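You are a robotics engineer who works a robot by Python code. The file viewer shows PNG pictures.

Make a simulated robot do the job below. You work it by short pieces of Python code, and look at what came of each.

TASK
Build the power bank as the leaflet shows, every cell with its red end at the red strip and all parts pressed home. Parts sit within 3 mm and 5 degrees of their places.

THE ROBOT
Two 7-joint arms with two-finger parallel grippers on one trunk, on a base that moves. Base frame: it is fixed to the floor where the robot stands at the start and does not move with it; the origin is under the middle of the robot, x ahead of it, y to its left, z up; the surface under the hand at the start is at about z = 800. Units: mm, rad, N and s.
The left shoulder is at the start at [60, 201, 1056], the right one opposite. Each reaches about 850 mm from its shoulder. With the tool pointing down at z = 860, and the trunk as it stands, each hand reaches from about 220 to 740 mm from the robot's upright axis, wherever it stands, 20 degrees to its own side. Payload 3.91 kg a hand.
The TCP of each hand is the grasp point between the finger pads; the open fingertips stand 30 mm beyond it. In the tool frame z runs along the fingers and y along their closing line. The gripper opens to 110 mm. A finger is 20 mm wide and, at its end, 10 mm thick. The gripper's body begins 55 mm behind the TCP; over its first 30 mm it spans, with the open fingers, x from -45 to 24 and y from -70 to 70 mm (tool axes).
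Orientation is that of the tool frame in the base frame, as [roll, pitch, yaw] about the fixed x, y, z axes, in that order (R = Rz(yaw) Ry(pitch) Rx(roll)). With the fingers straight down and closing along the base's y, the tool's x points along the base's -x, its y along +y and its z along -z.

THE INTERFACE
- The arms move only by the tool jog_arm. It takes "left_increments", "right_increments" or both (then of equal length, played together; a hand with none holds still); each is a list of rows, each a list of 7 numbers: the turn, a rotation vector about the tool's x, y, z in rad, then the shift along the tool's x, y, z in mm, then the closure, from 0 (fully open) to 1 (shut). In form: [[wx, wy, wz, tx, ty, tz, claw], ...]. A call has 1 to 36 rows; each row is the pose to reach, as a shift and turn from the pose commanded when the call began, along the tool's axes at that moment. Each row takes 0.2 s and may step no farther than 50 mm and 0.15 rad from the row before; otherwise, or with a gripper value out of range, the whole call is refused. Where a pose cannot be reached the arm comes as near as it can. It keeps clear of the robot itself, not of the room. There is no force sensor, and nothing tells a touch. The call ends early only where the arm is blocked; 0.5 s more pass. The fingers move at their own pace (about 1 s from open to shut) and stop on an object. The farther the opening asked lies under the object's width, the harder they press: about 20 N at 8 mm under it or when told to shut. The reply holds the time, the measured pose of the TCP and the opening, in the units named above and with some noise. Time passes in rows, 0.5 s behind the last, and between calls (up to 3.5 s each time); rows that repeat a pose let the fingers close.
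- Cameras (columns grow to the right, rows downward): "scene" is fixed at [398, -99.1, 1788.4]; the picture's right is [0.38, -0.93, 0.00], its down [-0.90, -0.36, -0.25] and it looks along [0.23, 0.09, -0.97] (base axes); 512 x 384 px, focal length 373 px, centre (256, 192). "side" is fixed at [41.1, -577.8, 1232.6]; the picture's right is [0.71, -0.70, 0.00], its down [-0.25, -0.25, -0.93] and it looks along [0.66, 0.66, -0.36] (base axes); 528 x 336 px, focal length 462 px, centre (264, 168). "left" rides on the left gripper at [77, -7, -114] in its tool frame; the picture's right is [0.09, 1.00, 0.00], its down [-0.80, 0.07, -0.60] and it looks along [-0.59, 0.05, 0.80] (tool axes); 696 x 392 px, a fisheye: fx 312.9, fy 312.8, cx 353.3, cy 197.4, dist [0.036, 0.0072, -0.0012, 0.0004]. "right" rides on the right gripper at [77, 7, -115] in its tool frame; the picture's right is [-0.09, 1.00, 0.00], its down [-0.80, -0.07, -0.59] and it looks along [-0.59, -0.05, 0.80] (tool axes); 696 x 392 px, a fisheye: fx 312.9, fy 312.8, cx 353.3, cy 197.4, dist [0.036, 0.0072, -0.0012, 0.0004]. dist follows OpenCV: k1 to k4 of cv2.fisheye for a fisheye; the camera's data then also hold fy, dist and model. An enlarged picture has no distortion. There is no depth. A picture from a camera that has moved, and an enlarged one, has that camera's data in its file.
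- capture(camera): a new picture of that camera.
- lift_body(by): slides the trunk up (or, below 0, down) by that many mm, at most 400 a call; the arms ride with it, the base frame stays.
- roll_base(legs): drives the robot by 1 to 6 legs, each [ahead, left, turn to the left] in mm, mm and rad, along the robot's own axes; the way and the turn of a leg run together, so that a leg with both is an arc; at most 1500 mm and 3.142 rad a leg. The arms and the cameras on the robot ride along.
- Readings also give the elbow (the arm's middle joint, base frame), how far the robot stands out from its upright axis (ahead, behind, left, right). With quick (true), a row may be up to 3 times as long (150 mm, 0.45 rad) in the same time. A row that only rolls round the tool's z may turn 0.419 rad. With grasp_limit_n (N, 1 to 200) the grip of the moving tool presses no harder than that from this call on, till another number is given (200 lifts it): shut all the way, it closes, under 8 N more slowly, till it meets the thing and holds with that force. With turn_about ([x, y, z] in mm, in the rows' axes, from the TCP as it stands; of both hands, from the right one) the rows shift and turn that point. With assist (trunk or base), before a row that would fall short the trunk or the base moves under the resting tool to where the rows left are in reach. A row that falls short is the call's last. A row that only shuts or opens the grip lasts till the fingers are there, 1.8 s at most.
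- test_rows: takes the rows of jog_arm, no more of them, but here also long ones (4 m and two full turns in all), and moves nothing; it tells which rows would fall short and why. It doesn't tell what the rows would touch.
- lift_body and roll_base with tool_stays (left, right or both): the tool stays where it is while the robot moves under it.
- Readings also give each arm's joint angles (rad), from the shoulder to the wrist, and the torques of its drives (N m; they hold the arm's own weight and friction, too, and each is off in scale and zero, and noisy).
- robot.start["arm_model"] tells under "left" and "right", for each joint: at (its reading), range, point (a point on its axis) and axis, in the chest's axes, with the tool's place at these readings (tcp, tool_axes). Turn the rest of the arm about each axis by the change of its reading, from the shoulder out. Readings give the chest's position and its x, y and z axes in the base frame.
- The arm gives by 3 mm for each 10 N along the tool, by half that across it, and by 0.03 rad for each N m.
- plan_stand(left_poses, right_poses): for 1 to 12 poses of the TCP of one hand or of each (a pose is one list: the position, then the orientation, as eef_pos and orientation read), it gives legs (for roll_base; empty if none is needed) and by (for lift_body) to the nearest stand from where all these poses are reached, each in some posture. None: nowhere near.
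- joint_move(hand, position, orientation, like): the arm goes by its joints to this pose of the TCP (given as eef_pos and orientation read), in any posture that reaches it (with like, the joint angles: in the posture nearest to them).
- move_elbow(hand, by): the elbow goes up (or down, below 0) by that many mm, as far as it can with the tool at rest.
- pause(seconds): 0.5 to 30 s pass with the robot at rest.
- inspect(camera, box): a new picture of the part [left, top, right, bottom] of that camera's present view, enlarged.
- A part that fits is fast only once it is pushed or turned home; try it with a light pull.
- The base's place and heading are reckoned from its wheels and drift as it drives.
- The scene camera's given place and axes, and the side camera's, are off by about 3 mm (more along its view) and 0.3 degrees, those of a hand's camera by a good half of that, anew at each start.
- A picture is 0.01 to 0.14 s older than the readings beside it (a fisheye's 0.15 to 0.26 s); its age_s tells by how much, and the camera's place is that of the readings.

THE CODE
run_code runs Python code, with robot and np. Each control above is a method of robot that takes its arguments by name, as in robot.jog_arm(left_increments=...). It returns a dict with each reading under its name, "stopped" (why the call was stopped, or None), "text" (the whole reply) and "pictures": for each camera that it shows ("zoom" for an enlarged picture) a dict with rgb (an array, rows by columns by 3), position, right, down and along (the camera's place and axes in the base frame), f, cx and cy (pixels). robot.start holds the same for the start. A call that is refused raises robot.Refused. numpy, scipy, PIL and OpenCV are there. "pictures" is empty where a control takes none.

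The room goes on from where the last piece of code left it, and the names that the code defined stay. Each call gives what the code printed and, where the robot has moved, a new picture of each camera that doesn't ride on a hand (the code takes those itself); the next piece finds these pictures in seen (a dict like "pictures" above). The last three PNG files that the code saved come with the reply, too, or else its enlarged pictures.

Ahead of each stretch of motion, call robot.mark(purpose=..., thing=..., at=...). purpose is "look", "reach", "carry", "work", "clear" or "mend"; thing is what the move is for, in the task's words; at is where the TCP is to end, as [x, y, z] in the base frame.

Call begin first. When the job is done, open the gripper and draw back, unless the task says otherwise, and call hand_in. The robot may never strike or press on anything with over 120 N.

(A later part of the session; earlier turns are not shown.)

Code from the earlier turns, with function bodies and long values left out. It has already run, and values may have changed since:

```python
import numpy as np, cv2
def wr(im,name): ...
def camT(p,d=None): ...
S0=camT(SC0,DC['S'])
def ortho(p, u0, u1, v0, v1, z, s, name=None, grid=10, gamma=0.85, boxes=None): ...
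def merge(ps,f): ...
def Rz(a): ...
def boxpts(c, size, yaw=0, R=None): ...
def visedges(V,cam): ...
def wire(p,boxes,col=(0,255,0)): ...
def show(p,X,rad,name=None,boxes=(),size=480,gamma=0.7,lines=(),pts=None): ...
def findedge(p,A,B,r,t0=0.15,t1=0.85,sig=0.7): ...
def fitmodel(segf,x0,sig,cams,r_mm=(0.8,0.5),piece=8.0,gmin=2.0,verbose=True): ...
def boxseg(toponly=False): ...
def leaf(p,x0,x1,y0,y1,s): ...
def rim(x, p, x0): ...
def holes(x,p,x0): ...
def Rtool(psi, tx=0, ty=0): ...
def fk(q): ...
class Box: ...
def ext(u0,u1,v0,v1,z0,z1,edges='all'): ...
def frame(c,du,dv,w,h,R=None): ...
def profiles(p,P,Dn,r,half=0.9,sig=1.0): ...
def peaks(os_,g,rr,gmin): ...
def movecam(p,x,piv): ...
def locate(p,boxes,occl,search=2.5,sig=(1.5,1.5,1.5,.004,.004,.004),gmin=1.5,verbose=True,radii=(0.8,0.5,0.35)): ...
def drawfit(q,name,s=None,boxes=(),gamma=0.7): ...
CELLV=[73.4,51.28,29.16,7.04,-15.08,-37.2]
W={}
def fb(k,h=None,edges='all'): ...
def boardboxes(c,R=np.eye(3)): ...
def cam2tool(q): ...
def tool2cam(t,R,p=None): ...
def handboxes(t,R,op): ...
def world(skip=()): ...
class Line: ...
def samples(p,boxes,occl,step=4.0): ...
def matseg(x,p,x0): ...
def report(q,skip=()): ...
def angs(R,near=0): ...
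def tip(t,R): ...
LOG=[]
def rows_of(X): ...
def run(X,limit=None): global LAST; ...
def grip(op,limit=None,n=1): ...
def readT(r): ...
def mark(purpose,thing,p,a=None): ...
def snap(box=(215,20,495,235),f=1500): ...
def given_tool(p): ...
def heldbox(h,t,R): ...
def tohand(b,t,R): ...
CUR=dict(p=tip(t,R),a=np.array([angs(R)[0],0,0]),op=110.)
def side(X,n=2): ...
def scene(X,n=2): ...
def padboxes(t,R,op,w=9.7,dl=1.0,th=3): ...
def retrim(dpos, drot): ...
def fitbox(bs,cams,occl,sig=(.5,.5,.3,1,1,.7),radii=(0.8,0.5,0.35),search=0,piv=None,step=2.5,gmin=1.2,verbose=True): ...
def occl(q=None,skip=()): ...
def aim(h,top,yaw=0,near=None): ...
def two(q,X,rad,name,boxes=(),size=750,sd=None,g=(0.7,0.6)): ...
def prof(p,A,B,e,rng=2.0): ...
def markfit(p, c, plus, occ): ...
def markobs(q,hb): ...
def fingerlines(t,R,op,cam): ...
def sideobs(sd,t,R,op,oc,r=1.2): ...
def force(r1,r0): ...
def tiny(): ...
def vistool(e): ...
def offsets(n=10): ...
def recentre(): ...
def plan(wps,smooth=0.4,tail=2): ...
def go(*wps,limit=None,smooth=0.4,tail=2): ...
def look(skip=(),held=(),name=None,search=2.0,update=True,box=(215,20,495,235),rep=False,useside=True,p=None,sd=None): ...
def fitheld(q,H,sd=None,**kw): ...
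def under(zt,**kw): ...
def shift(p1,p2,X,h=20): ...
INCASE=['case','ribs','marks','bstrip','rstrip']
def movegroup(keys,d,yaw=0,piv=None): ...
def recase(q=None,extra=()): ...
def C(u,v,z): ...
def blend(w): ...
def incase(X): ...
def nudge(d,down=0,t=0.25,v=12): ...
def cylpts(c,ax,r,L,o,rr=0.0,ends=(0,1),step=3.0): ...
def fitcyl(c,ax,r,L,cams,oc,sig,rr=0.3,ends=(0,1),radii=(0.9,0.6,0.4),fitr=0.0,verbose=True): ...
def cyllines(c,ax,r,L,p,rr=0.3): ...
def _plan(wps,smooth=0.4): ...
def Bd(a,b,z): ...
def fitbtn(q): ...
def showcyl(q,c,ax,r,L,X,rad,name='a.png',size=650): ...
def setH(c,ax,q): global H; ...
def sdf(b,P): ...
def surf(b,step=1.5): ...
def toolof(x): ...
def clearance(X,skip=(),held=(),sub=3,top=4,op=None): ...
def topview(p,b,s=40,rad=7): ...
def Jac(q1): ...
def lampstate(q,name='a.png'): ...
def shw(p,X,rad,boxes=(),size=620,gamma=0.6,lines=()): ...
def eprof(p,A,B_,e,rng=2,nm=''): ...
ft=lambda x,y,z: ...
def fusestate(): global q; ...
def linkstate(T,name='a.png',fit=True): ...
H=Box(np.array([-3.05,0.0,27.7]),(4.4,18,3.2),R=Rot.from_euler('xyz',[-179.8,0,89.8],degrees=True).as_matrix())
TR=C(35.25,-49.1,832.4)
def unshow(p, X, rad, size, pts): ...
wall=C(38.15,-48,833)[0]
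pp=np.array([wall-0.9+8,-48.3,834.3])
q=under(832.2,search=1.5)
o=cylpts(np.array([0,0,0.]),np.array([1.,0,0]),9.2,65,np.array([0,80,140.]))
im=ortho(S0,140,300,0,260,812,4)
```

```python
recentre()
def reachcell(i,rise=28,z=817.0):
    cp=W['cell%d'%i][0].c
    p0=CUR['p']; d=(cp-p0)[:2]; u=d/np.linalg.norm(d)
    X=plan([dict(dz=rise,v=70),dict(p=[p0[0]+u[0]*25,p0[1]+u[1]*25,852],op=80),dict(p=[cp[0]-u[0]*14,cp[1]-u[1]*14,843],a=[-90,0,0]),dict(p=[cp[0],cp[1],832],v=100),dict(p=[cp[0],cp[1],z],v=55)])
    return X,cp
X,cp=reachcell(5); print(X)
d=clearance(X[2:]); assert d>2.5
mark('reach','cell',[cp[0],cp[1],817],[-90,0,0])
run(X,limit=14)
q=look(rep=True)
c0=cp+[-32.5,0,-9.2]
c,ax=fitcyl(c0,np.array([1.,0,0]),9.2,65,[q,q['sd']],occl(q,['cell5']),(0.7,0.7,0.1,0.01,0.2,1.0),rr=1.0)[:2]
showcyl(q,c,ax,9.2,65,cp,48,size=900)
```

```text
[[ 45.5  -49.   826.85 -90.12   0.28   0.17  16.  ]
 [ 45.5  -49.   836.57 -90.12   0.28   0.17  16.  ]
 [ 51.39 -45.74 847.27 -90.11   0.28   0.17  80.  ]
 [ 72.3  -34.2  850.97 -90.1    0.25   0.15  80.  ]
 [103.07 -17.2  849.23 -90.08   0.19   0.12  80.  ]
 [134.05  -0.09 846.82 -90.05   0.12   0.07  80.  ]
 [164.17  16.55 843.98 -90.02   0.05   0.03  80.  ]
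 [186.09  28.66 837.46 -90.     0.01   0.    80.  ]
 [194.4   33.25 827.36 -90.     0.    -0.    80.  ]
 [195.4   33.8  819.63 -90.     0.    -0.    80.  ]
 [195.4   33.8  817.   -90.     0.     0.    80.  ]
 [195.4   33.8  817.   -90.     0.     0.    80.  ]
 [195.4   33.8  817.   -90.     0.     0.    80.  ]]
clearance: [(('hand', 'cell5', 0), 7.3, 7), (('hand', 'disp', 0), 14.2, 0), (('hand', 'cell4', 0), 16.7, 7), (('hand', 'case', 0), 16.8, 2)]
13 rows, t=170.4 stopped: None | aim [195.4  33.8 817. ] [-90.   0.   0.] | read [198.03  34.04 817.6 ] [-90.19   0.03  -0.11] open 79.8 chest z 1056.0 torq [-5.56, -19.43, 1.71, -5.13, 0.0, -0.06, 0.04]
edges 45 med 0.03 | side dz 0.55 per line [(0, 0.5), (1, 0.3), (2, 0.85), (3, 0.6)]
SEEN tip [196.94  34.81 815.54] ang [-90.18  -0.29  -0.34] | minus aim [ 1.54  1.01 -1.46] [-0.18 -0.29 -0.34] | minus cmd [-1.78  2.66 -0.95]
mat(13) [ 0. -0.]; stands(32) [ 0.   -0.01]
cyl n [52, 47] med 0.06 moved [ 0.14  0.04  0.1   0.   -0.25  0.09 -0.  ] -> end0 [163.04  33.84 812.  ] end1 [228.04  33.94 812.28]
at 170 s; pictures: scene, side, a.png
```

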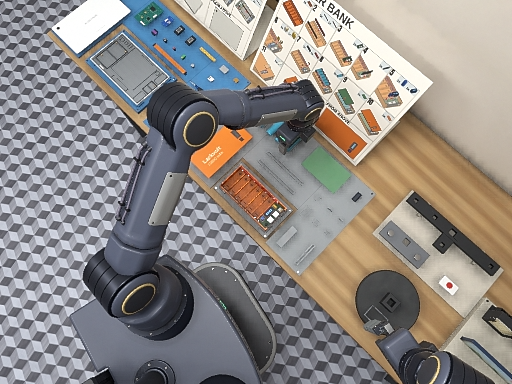

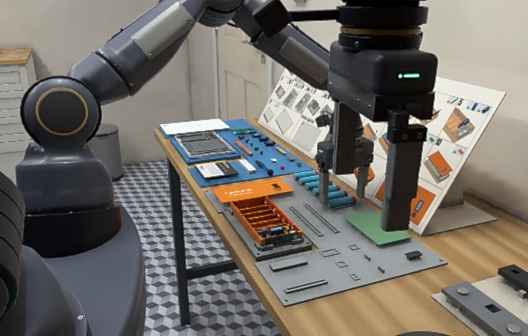

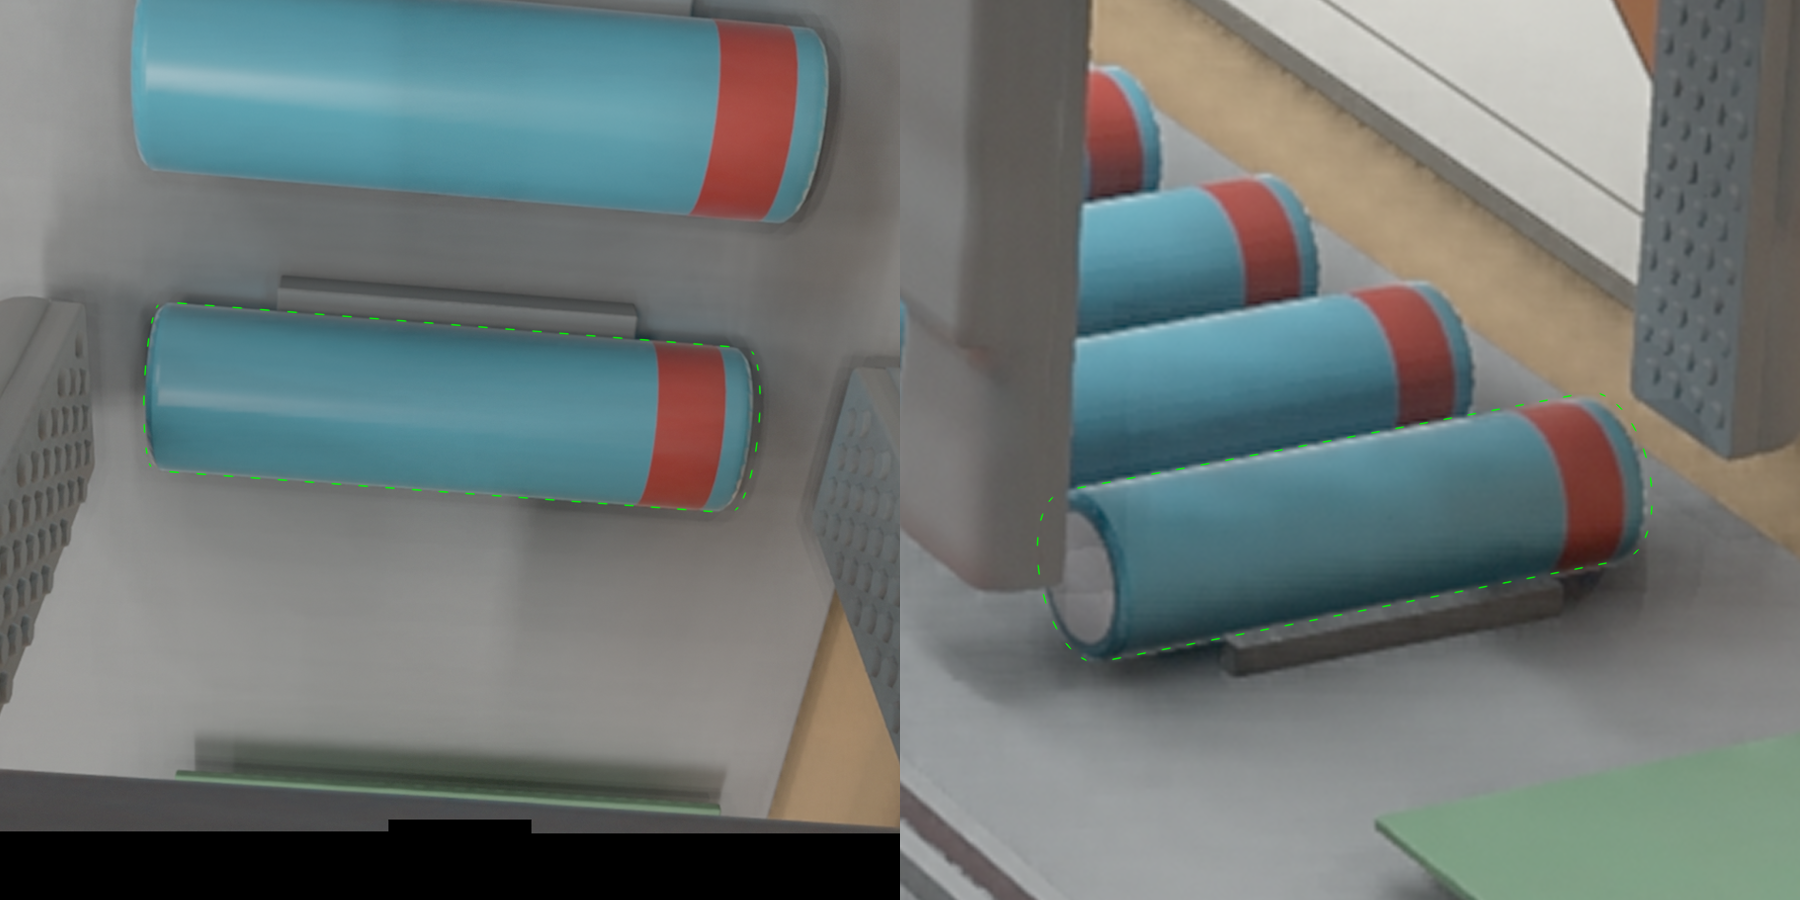

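```python
recentre()
grip(0,limit=14)
q=look(rep=True,update=False)
c,ax=fitcyl(c0,np.array([1.,0,0]),9.2,65,[q,q['sd']],occl(q,['cell5']),(1.0,0.7,0.1,0.01,0.2,1.0),rr=1.3)[:2]
showcyl(q,c,ax,9.2,65,cp,48,size=900)
t,R=q['tool']; print('centre in hand',R.T@(c+32.5*ax-t), R.T@ax)
```

```text
1 rows, t=171.9 stopped: None | aim [195.7   33.5  816.93] [-90.   0.  -0.] | read [198.07  33.48 818.  ] [-90.07   0.15  -0.23] open 64.3 chest z 1056.0 torq [-4.84, -18.41, 1.55, -4.82, -0.03, 0.21, 0.0]
edges 53 med 0.03 | side dz 0.80 per line [(0, 0.5), (2, 0.7), (3, 0.85)]
SEEN tip [196.37  34.37 816.02] ang [-90.19  -0.19  -0.42] | minus aim [ 0.67  0.87 -0.91] [-0.19 -0.19 -0.42] | minus cmd [-2.35  2.22 -0.47]
mat(11) [ 0. -0.]; stands(42) [ 0.   -0.01]
cyl n [43, 49] med 0.05 moved [ 0.58  0.09  0.17  0.   -0.01 -0.09 -0.  ] -> end0 [163.48  33.89 812.07] end1 [228.48  33.79 812.08]
centre in hand [-0.5  -0.4  33.95] [0. 1. 0.]
at 172 s; pictures: scene, side, a.png
```

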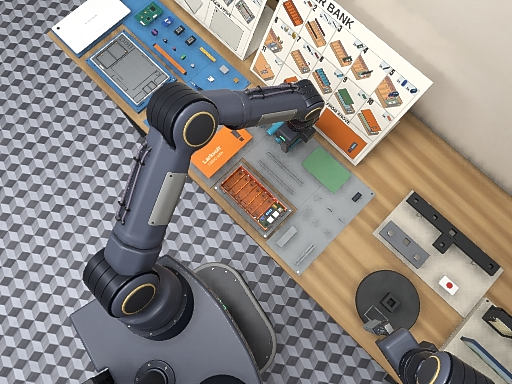

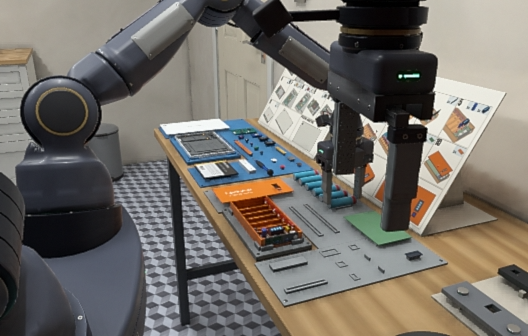

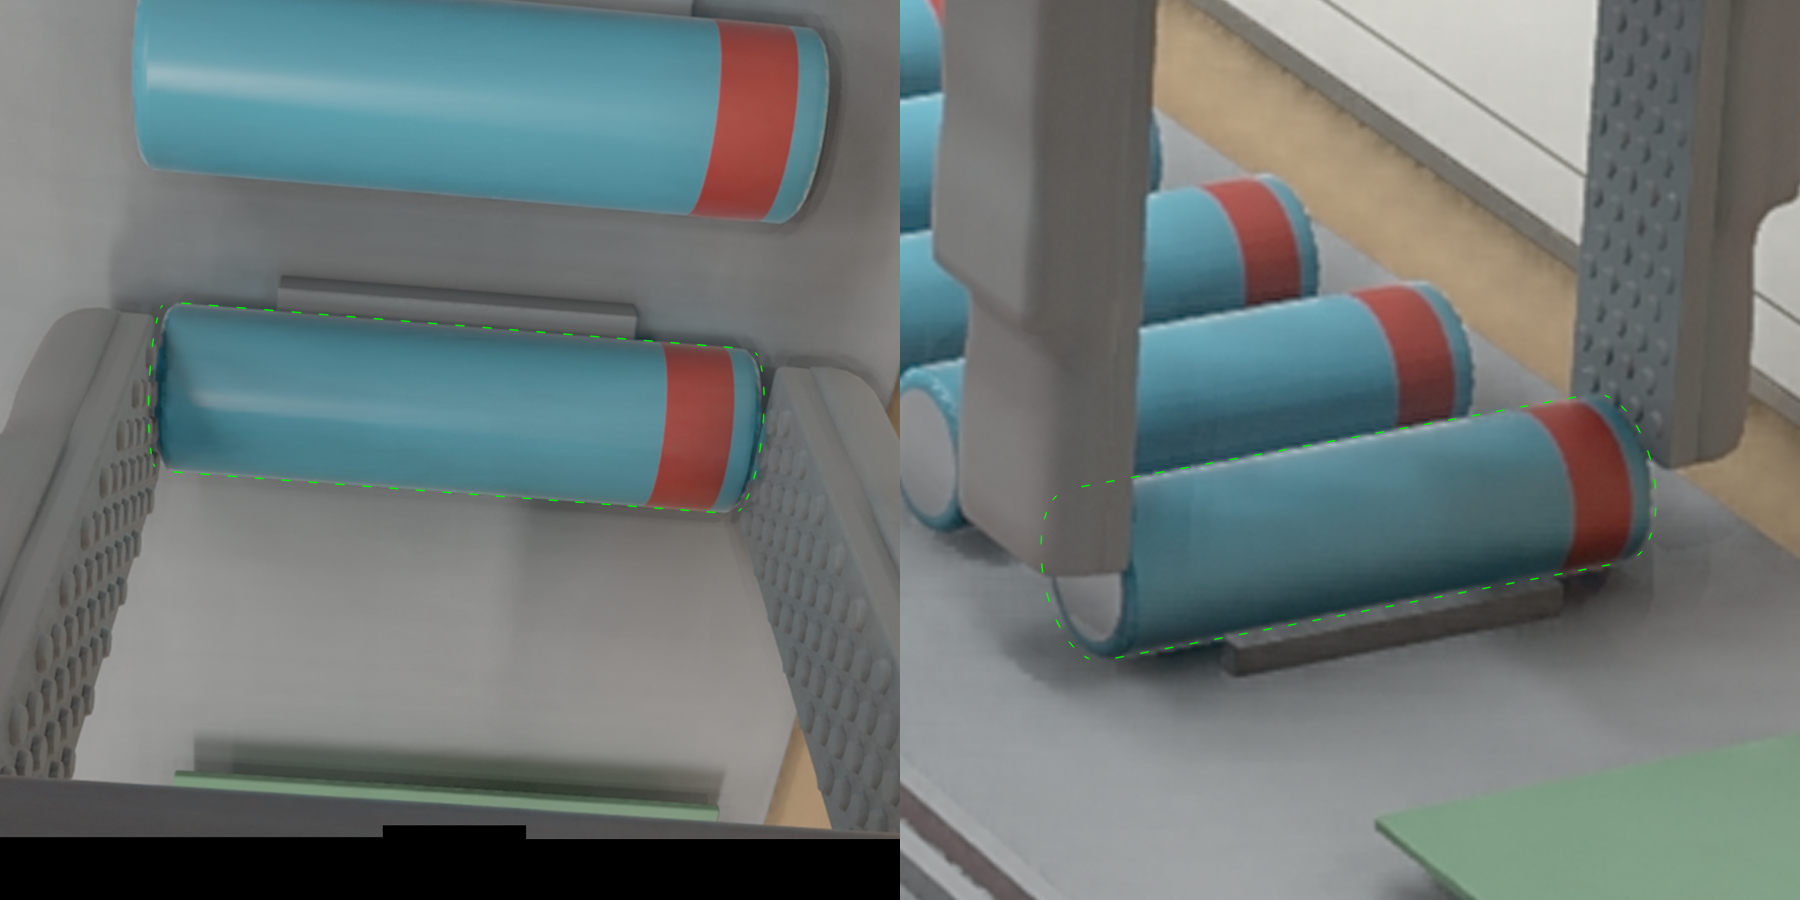

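```python
def setcell(ch):
    global H,CH
    CH=np.array(ch,float)
    R0=Rtool(-90)
    H=Box(CH-[0,0,9.2],(65,18.4,18.4),R=R0.T,edges=None)
def cellstate(bay,name='a.png',upd=True,pic=True):
    global q,ERR
    q=look(held=[H])
    t,R=q['tool']; cc=t+R@CH; ax=R[:,1]
    c,a2=fitcyl(cc-32.5*ax,ax,9.2,65,[q,q['sd']],occl(q),(0.05,0.5,0.5,0.01,0.3,0.3),rr=1.5,verbose=False)[:2]
    ce=c+32.5*a2; ch=R.T@(ce-t)
    if upd: setcell([ch[0],0,ch[2]])
    T=C(0,CELLV[bay],822.4); ERR=ce-T
    print('cell in hand',ch,'| centre minus seat',ERR,'bottom %.1f'%(ce[2]-9.2),'axis',np.degrees(a2[1:]))
    if pic: showcyl(q,c,a2,9.2,65,ce,48,name=name,size=900)
def carrycell(i,bay,bottom):
    global d
    del W['cell%d'%i]
    T=C(0,CELLV[bay],0); recentre()
    yaw=np.degrees(np.arctan2(*W['case'][0].R[[1,0],0]))
    a=[-90+yaw,0,0]; R=Rtool(*a)
    tp=np.array([T[0],T[1],bottom+9.2])-R@CH+30*R[:,2]
    p0=CUR['p']; u=(tp-p0)[:2]; u/=np.linalg.norm(u)
    X=plan([dict(dz=24,v=75),dict(p=[p0[0]+u[0]*45,p0[1]+u[1]*45,859],a=a),dict(p=[tp[0]-u[0]*10,tp[1]-u[1]*10,860]),dict(p=[tp[0],tp[1],tp[2]+7],v=70),dict(p=tp,v=40)])
    d=clearance(X[2:],held=[H],op=65); print(len(X),tp)
    return X,tp,a
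setcell([-0.5,0,34.5])
recase()
X,tp,a=carrycell(5,5,834.7); print(X[:,:3]); assert d>1.2
mark('carry','cell',[tp[0],tp[1],833.8],a)
run(X)
cellstate(5)
```

```text
case at [0.39 0.16] yaw 0.02 moved [-0.01 -0.07]
clearance: [(('held', 'rlinkS', 0), 2.2, 8), (('held', 'blinkS', 0), 2.3, 8), (('held', 'case', 0), 5.8, 8), (('held', 'case', 1), 5.8, 8)]
13 [  0.4  -36.54 848.4 ]
[[195.7   33.5  820.26]
 [194.81  33.18 830.85]
 [181.89  28.54 844.86]
 [153.67  18.42 855.35]
 [120.36   6.48 859.22]
 [ 86.37  -5.71 859.47]
 [ 52.38 -17.91 859.7 ]
 [ 21.68 -28.92 859.1 ]
 [  4.21 -35.18 855.29]
 [  0.43 -36.53 850.34]
 [  0.4  -36.54 848.4 ]
 [  0.4  -36.54 848.4 ]
 [  0.4  -36.54 848.4 ]]
13 rows, t=174.6 stopped: None | aim [  0.4  -36.54 848.4 ] [-89.98   0.     0.  ] | read [  1.91 -37.6  849.6 ] [-90.13   0.15  -0.23] open 64.3 chest z 1056.0 torq [-3.2, -11.44, 1.71, -4.08, 0.07, 0.07, -0.02]
edges 267 med 0.06 | side dz 0.10 per line [(0, 0.3), (2, 0.1), (3, -0.15)]
SEEN tip [ -0.66 -36.16 848.06] ang [-90.15   0.18  -0.26] | minus aim [-1.07  0.38 -0.34] [-0.18  0.18 -0.26] | minus cmd [-3.86  1.18 -0.05]
cell in hand [-0.76 -0.12 34.52] | centre minus seat [-1.21  0.1  21.14] bottom 834.3 axis [-0.01 -0.22]
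at 175 s; pictures: scene, side, a.png
```

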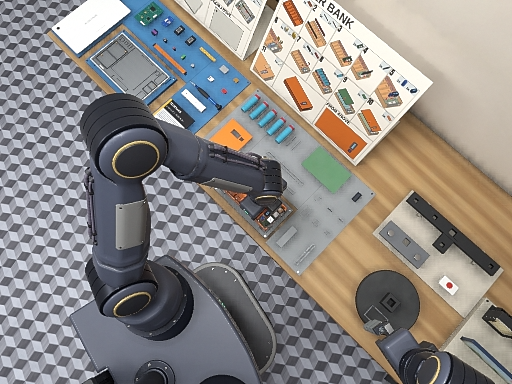

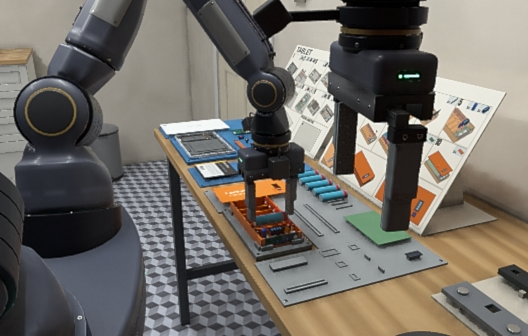

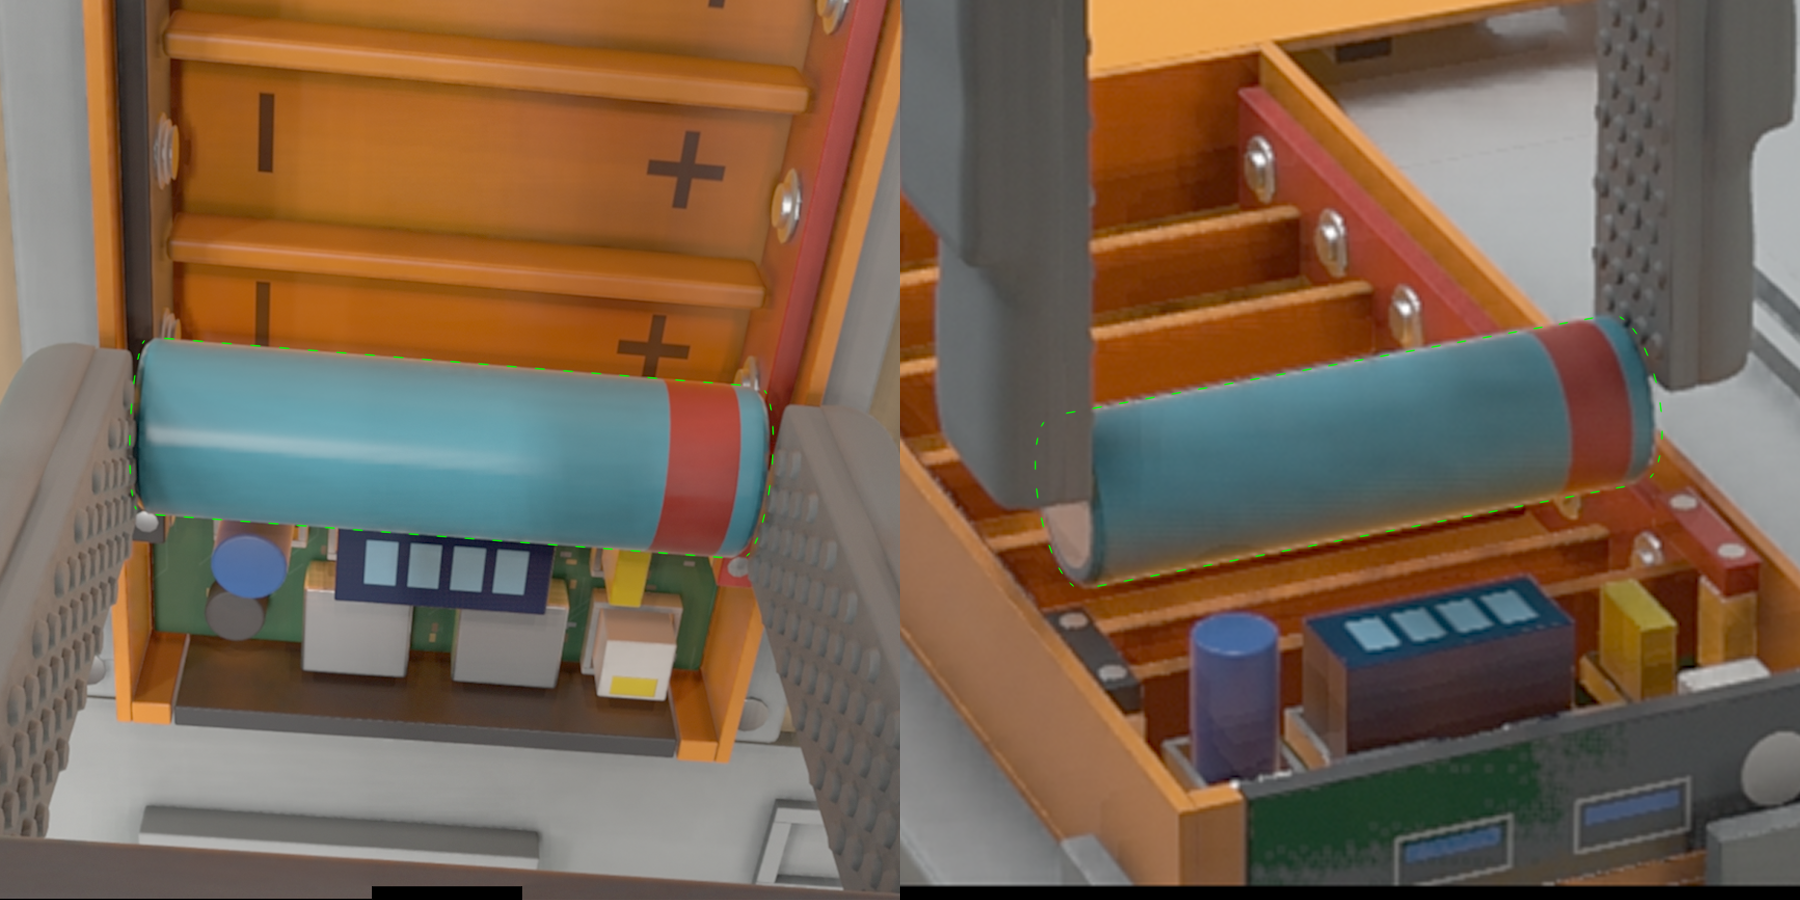

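```python
FREE=LOG[-1]['r']
go(dict(p=CUR['p']+[0.85,0.1,-0.5],t=0.25),dict(dz=-6.0,v=18),smooth=0.2,tail=2)
cellstate(5); print(force(LOG[-1]['r'],FREE))
```

```text
6 rows, t=175.9 stopped: None | aim [  0.19 -36.06 841.56] [-90.15   0.18  -0.26] | read [  2.61 -37.98 841.1 ] [-90.13   0.38  -0.17] open 64.3 chest z 1056.4 torq [-4.11, -13.32, 1.65, -5.26, -0.08, -0.43, 0.06]
edges 246 med 0.06 | side dz 0.40 per line [(0, 0.45), (2, 0.4), (3, 0.4)]
SEEN tip [  1.24 -35.31 840.66] ang [-90.2    0.37  -0.21] | minus aim [ 1.06  0.75 -0.9 ] [-0.05  0.18  0.05] | minus cmd [-2.84  1.92 -0.96]
cell in hand [-0.65 -0.07 34.31] | centre minus seat [ 0.74  1.06 13.95] bottom 827.1 axis [-0.15 -0.6 ]
[-1.19 -0.48 -4.84]
at 176 s; pictures: scene, side, a.png
```

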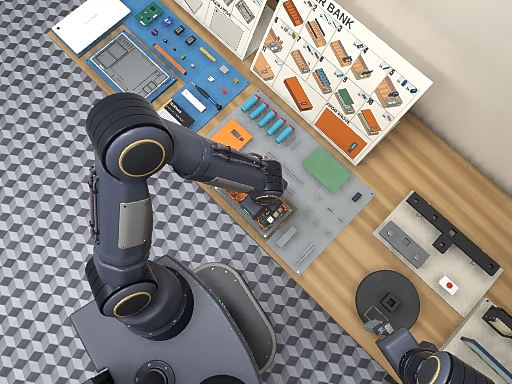

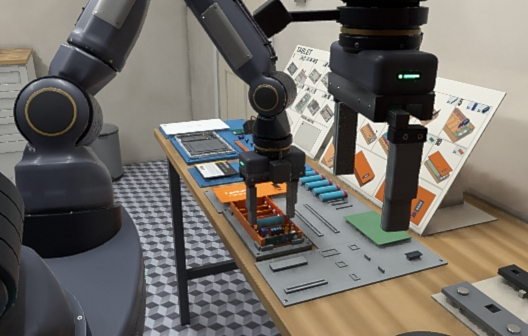

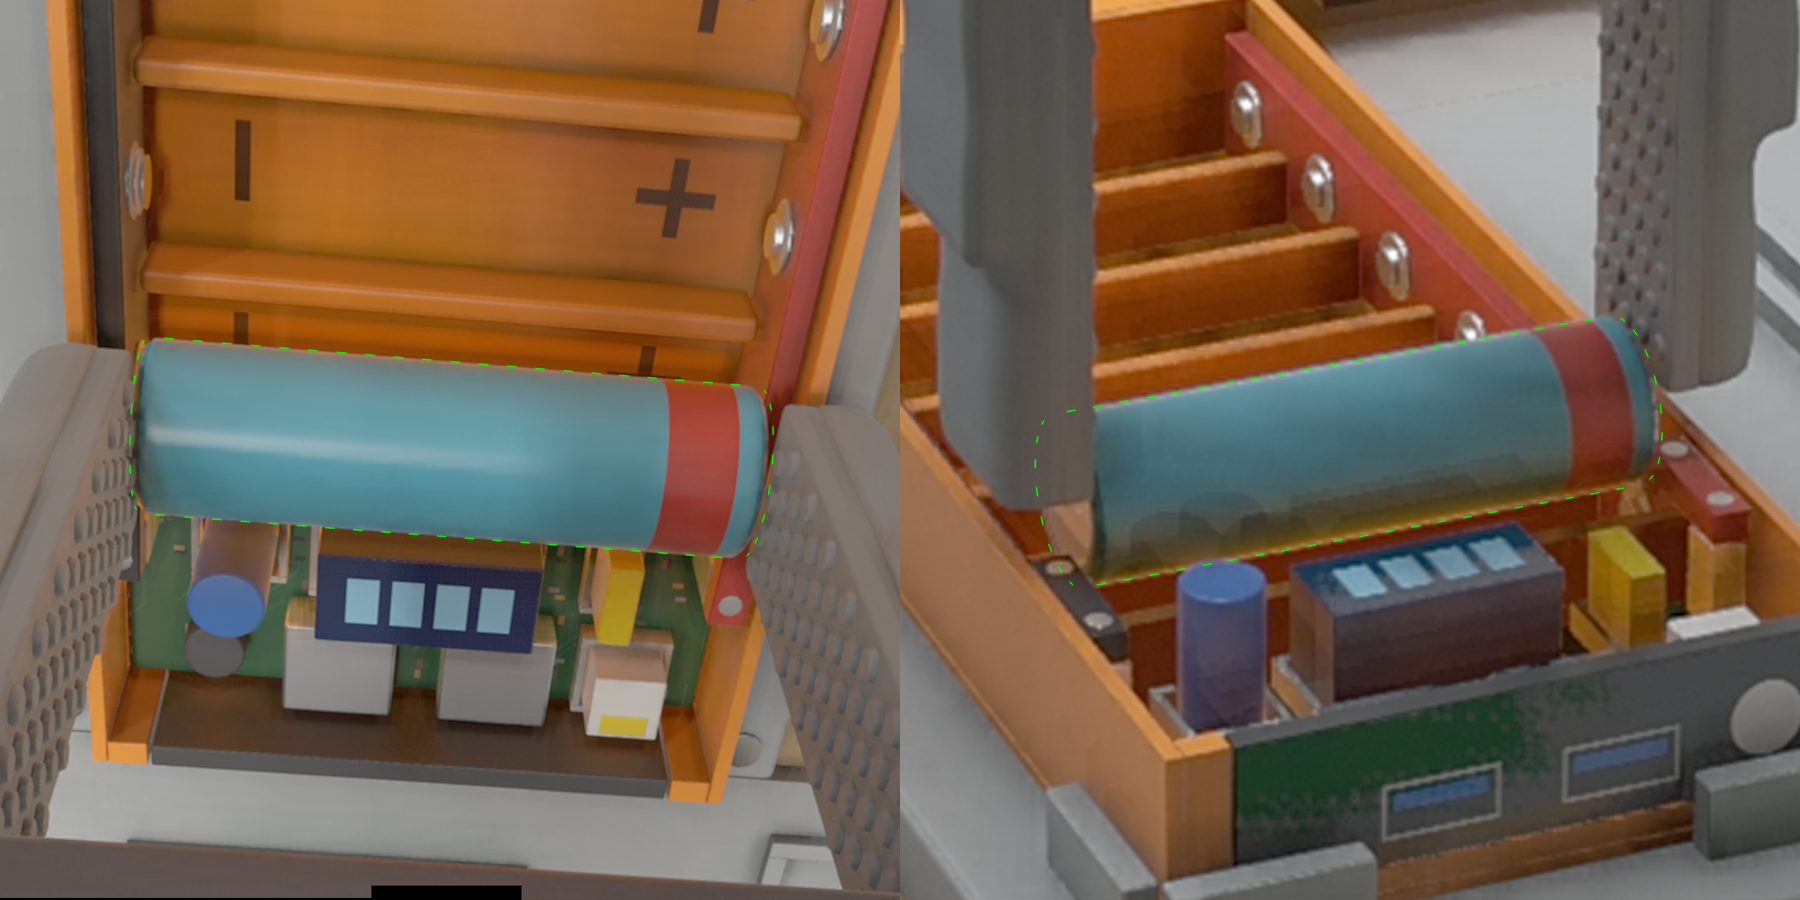

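```python
go(dict(p=CUR['p']+[-0.25,-0.35,-0.8],t=0.2),dict(dz=-6.1,v=18),smooth=0.2,tail=2)
cellstate(5); print(force(LOG[-1]['r'],FREE))
```

```text
6 rows, t=177.2 stopped: None | aim [  0.99 -35.66 833.76] [-90.2    0.37  -0.21] | read [  2.71 -37.7  835.9 ] [-90.24   0.15  -0.23] open 64.3 chest z 1056.5 torq [-3.83, -12.87, 1.5, -3.45, 0.08, 0.09, 0.0]
edges 233 med 0.06 | side dz 0.10 per line [(0, 0.1), (2, -0.8), (3, -0.15)]
SEEN tip [  0.85 -36.17 834.5 ] ang [-90.17   0.17  -0.29] | minus aim [-0.14 -0.51  0.74] [ 0.03 -0.2  -0.08] | minus cmd [-3.04  1.41 -0.21]
cell in hand [-0.6  -0.02 34.25] | centre minus seat [0.41 0.24 7.86] bottom 821.1 axis [-0.04 -0.24]
[ 2.42 -0.43 -5.53]
at 177 s; pictures: scene, side, a.png
```

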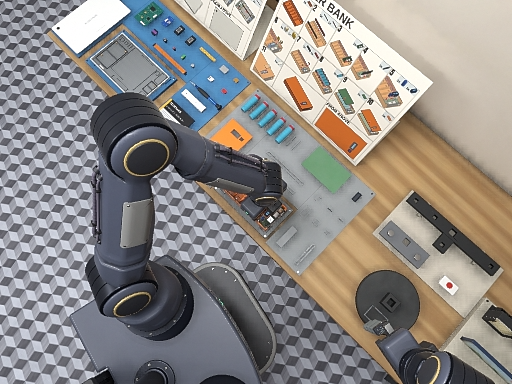

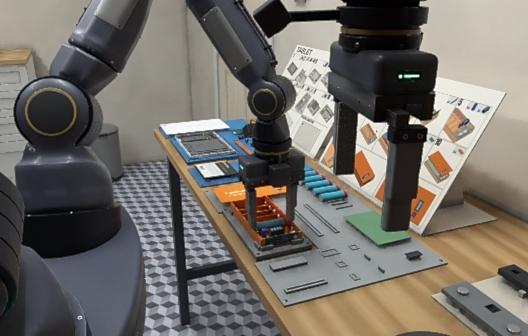

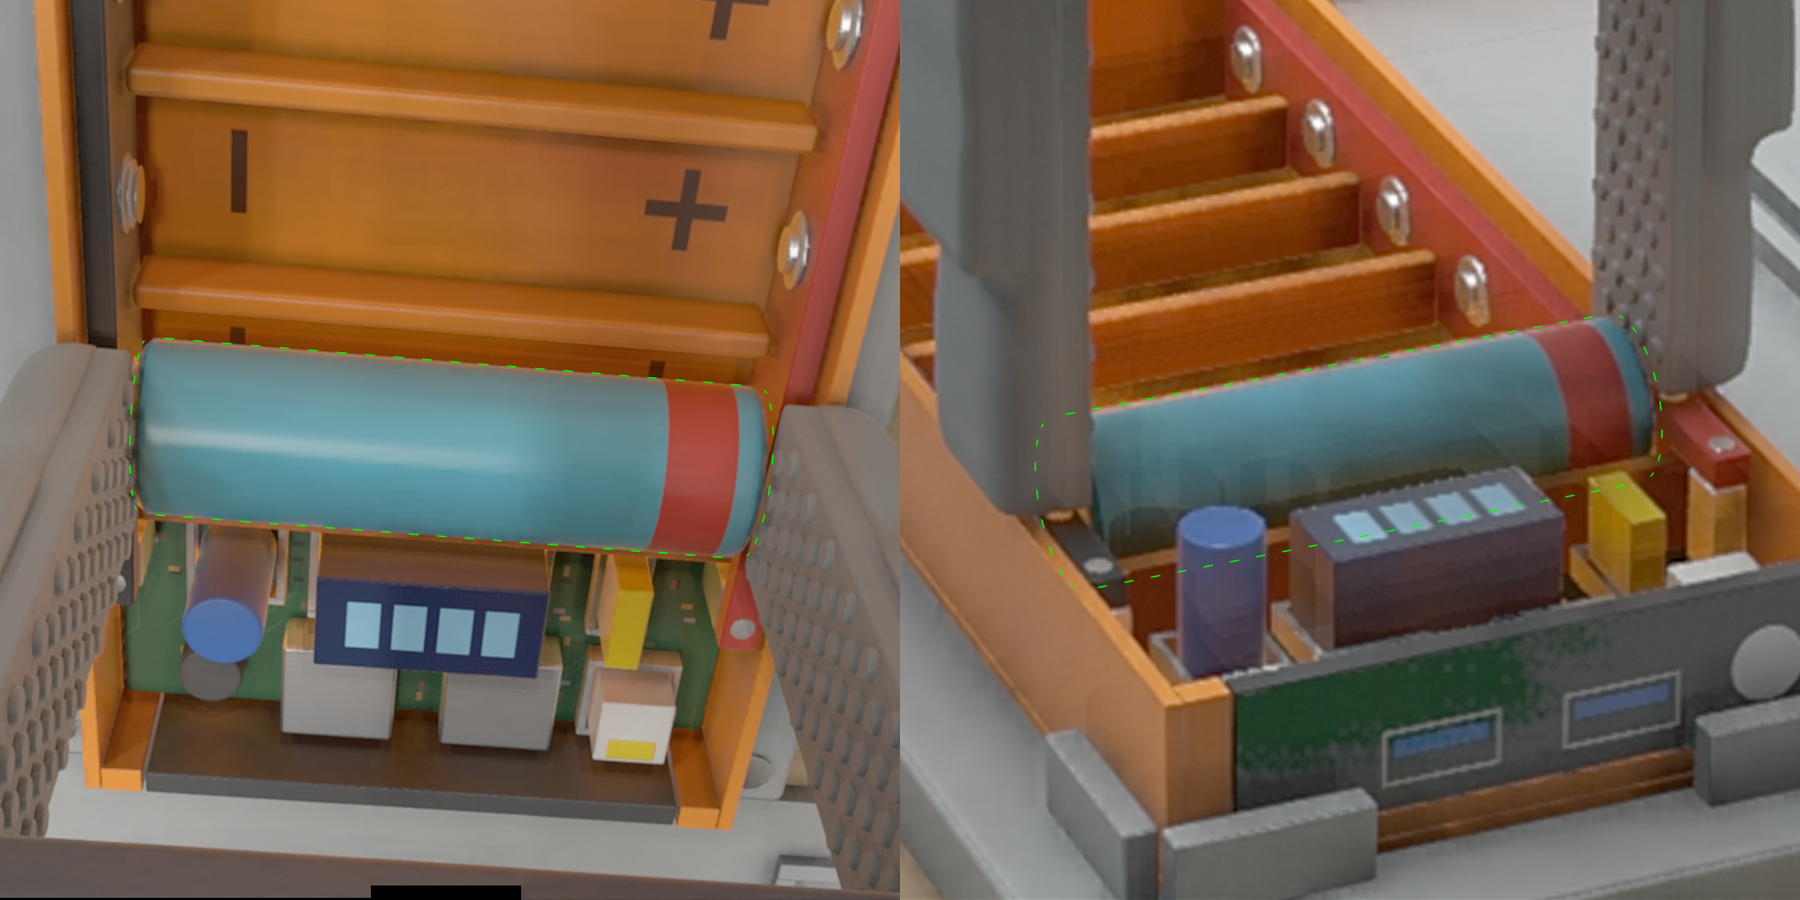

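```python
x0=np.r_[CUR['p'],CUR['a'],70.0]; x1=x0.copy(); x1[2]+=1.5
run(np.array([x0,x1,x1]))
def seatedcell(bay,name='a.png',pic=True,upd=True):
    global q
    q=look(update=upd)
    T=C(0,CELLV[bay],822.4)
    c,a2=fitcyl(T-[32.5,0,0],np.array([1.,0,0]),9.2,65,[q,q['sd']],occl(q,['cellS%d'%bay]),(0.5,0.5,1.0,0.01,1,1),rr=1.5,radii=(1.5,0.9,0.5),verbose=False)[:2]
    ce=c+32.5*a2; print('cell centre minus seat',ce-T,'axis',np.degrees(a2[1:]))
    if pic: showcyl(q,c,a2,9.2,65,ce,48,name=name,size=900)
    return ce
ce=seatedcell(5)
```

```text
3 rows, t=178.6 stopped: None | aim [  0.85 -36.17 836.  ] [-90.17   0.17  -0.29] | read [  2.46 -36.48 836.1 ] [-90.13   0.26  -0.23] open 70.4 chest z 1056.5 torq [-4.05, -12.31, 1.57, -3.46, 0.09, 0.08, 0.09]
edges 305 med 0.06 | side dz 0.10 per line [(0, 0.25), (1, 0.35), (2, -0.95), (3, -0.15)]
SEEN tip [  1.07 -35.7  835.69] ang [-90.18   0.27  -0.29] | minus aim [ 0.21  0.47 -0.31] [-0.01  0.1   0.  ] | minus cmd [-2.81  1.88 -0.53]
cell centre minus seat [ 0.03 -0.56 -0.46] axis [ 0.04 -0.09]
at 179 s; pictures: scene, side, a.png
```

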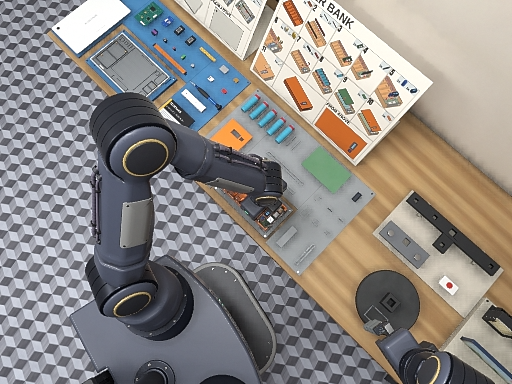

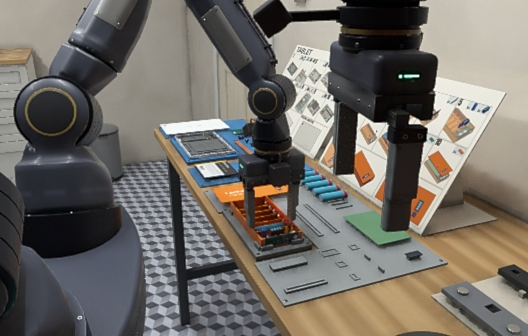

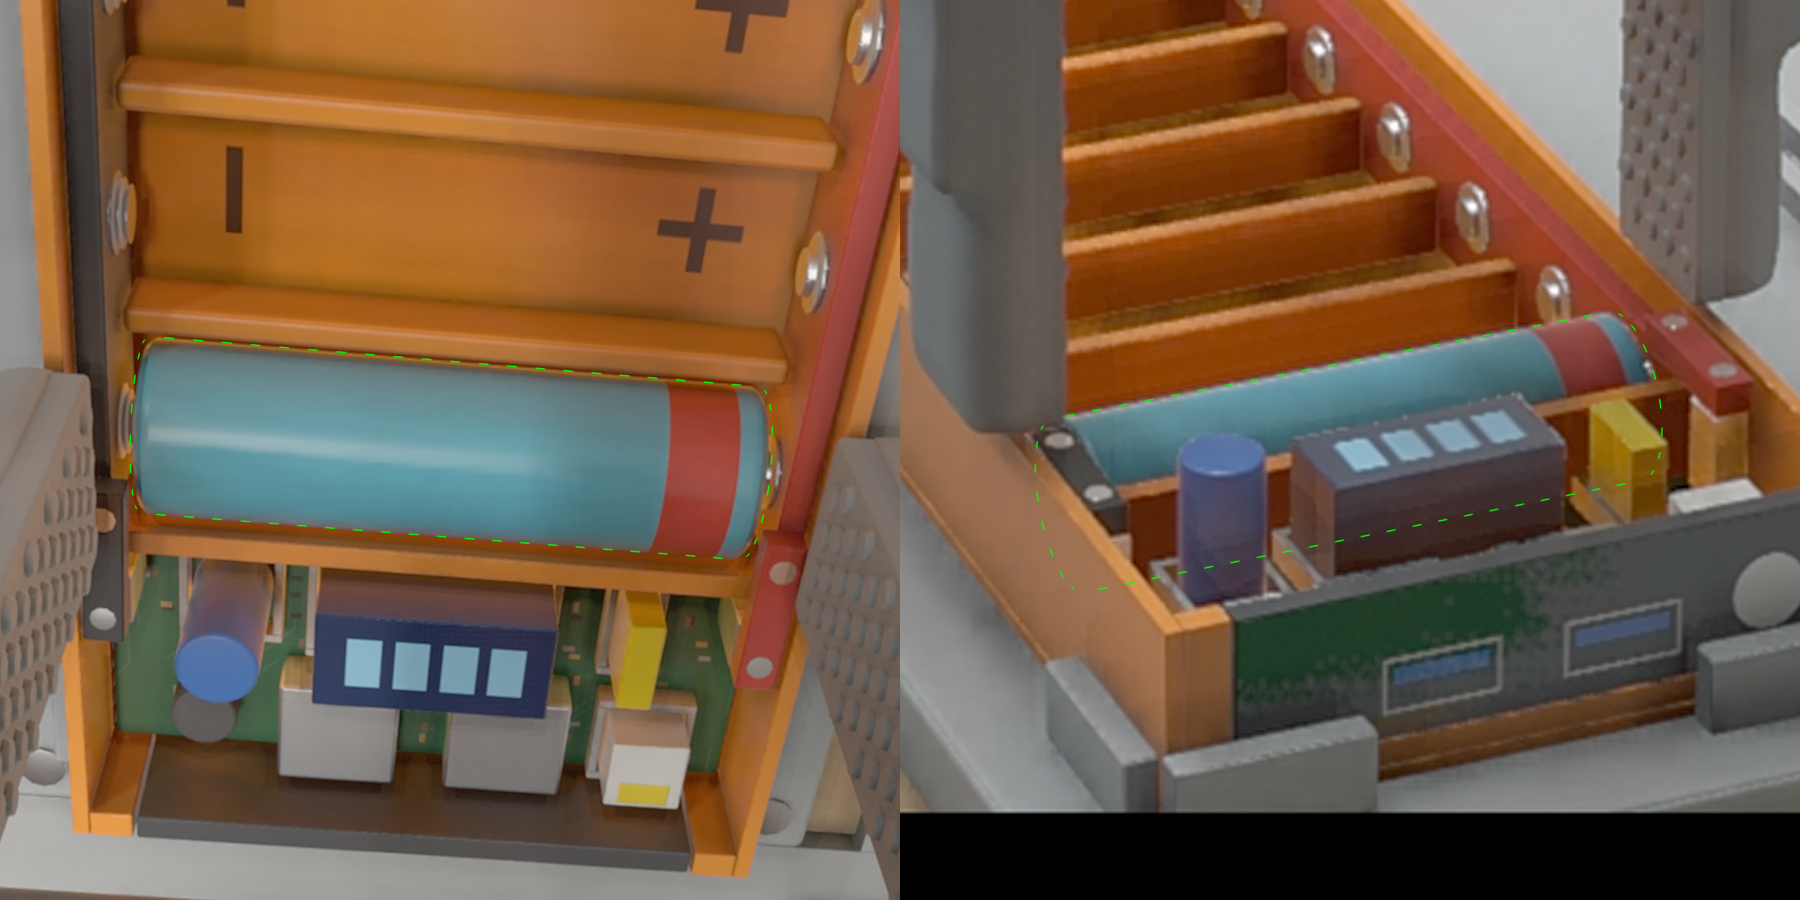

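```python
def presscell(bay,dv=0.0):
    global FREE,q
    T=C(0,CELLV[bay],831.5)
    W['cellS%d'%bay]=[Box(T,(65,18.4,18.4),edges=None)]; INCASE.append('cellS%d'%bay)
    FREE=LOG[-1]['r']
    mark('work','cell',[T[0],T[1]+dv,831.4],CUR['a'])
    x0=np.r_[CUR['p'],CUR['a'],0]; CUR['op']=0
    X=np.vstack([x0,plan([dict(p=[T[0],T[1]+dv,833.0],v=22),dict(p=[T[0],T[1]+dv,821.6],v=24)],smooth=0.2,tail=2)])
    run(X,limit=14)
    q=under(831.2,search=1.5)
presscell(5,0.5)
two(q,C(0,CELLV[5],828),48,'a.png')
```

```text
8 rows, t=182.6 stopped: None | aim [  0.4  -36.54 821.6 ] [-90.18   0.27  -0.29] | read [  2.   -37.39 832.  ] [-90.13  -0.03   0.17] open 0.1 chest z 1055.3 torq [-2.5, -4.32, 0.82, -1.29, 0.28, -1.02, 0.02]
edges 230 med 0.06
SEEN tip [ -0.16 -36.27 831.35] ang [-90.23   0.05   0.03] | minus aim [-0.57  0.27  0.15] [-0.05 -0.21  0.32] | minus cmd [-3.47  2.12  9.23]
force [-3.61  3.73 26.25]
at 183 s; pictures: scene, side, a.png
```

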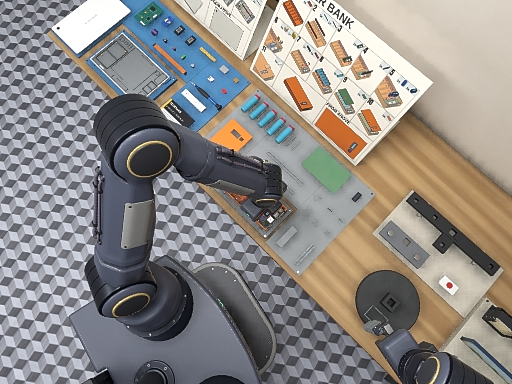

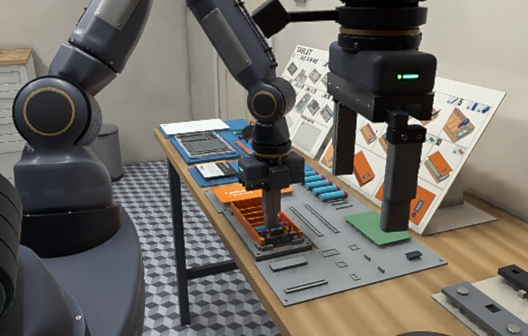

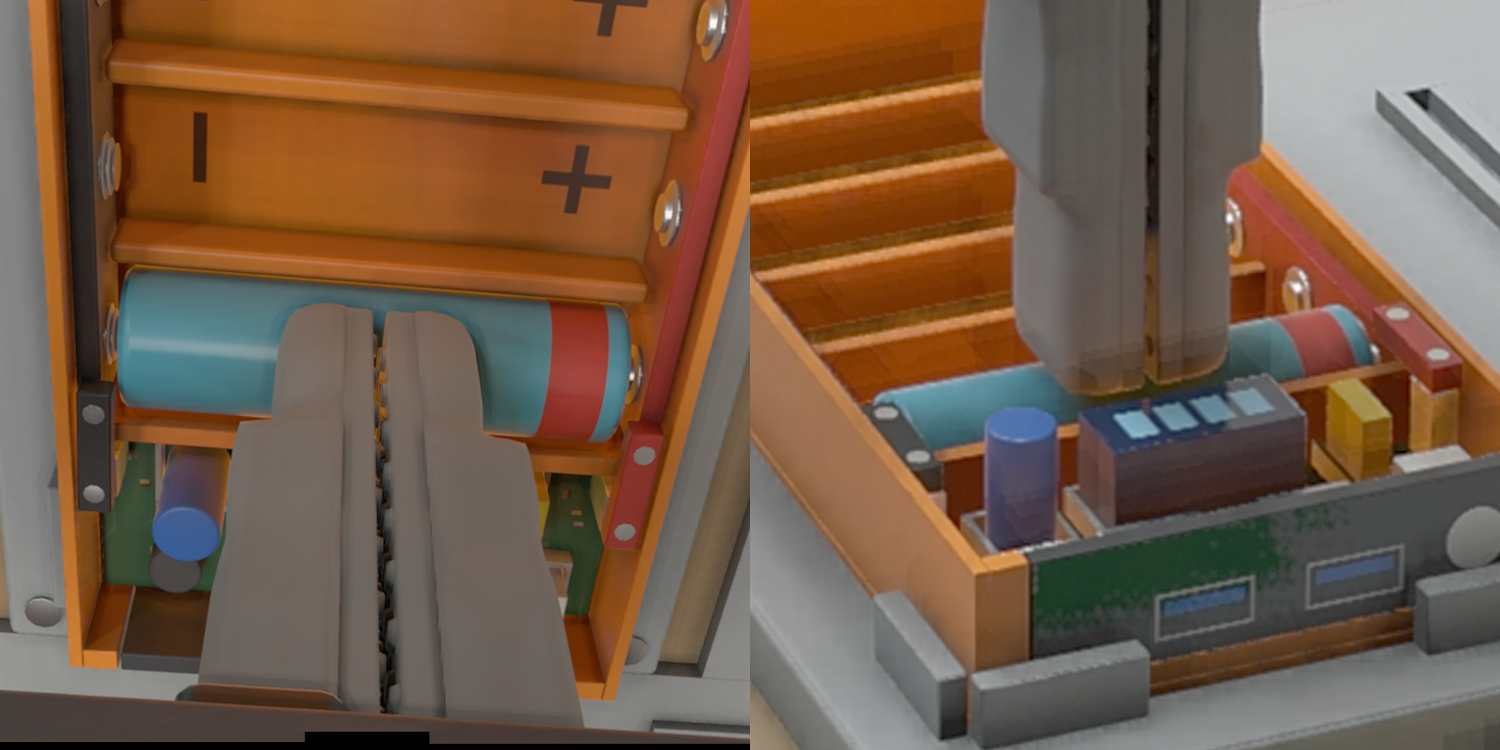

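```python
def pickcell(i):
    global q
    recentre()
    X,cp=reachcell(i,z=817.3); X[1:,6]=80
    d=clearance(X[2:]); assert d>2.5
    X=X[:-1]
    mark('reach','cell',[cp[0],cp[1],817],[-90,0,0])
    run(X,limit=14)
    assert CUR['opm']>76 and LOG[-1]['r']['stopped'] is None
    rd=tip(*LOG[-1]['read'])+[-1.8,1.2,-0.9]; print('by reading, tip minus cell top',rd-cp)
    assert np.abs((rd-cp)[:2]).max()<3 and -6.5<(rd-cp)[2]<-2.5
    grip(0,limit=14)
    q=look(update=False)
    c0=cp+[-32.5,0,-9.2]
    c,ax=fitcyl(c0,np.array([1.,0,0]),9.2,65,[q,q['sd']],occl(q,['cell%d'%i]),(1.0,0.7,0.1,0.01,0.2,1.0),rr=1.5,radii=(1.5,0.9,0.5))[:2]
    showcyl(q,c,ax,9.2,65,cp,48,size=700)
    t,R=q['tool']; ch=R.T@(c+32.5*ax-t); print('centre in hand',ch, R.T@ax)
    setcell([ch[0],0,ch[2]+0.3])
pickcell(4)
```

```text
clearance: [(('hand', 'cell4', 0), 7.2, 8), (('hand', 'case', 1), 13.2, 0), (('hand', 'blinkS', 0), 14.1, 0), (('hand', 'case', 0), 14.9, 0)]
13 rows, t=185.4 stopped: None | aim [195.4  67.9 817.3] [-90.   0.   0.] | read [195.89  67.51 819.4 ] [-89.79  -0.09   0.34] open 80.6 chest z 1055.2 torq [-5.16, -18.6, 2.02, -5.91, -0.02, -0.07, -0.01]
by reading, tip minus cell top [-1.31  0.81 -2.6 ]
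1 rows, t=187.4 stopped: None | aim [195.4  67.9 817.3] [-90.   0.   0.] | read [195.31  67.54 820.  ] [-89.9    0.03   0.  ] open 64.2 chest z 1055.2 torq [-4.96, -17.89, 1.56, -4.63, 0.04, 0.16, 0.02]
edges 31 med 0.01 | side dz 0.45 per line [(0, 0.65), (2, 0.4), (3, 0.45)]
SEEN tip [194.18  68.81 818.31] ang [-89.69   0.09   0.08] | minus aim [-1.22  0.91  1.01] [0.31 0.09 0.08] | minus cmd [-4.1   2.57 -0.17]
cyl n [44, 35] med 0.05 moved [-1.54 -0.44 -0.02 -0.    0.06  0.26 -0.  ] -> end0 [161.36  67.46 811.88] end1 [226.36  67.76 811.82]
centre in hand [-1.2  -0.31 36.46] [-0.  1. -0.]
at 187 s; pictures: scene, side, a.png
```

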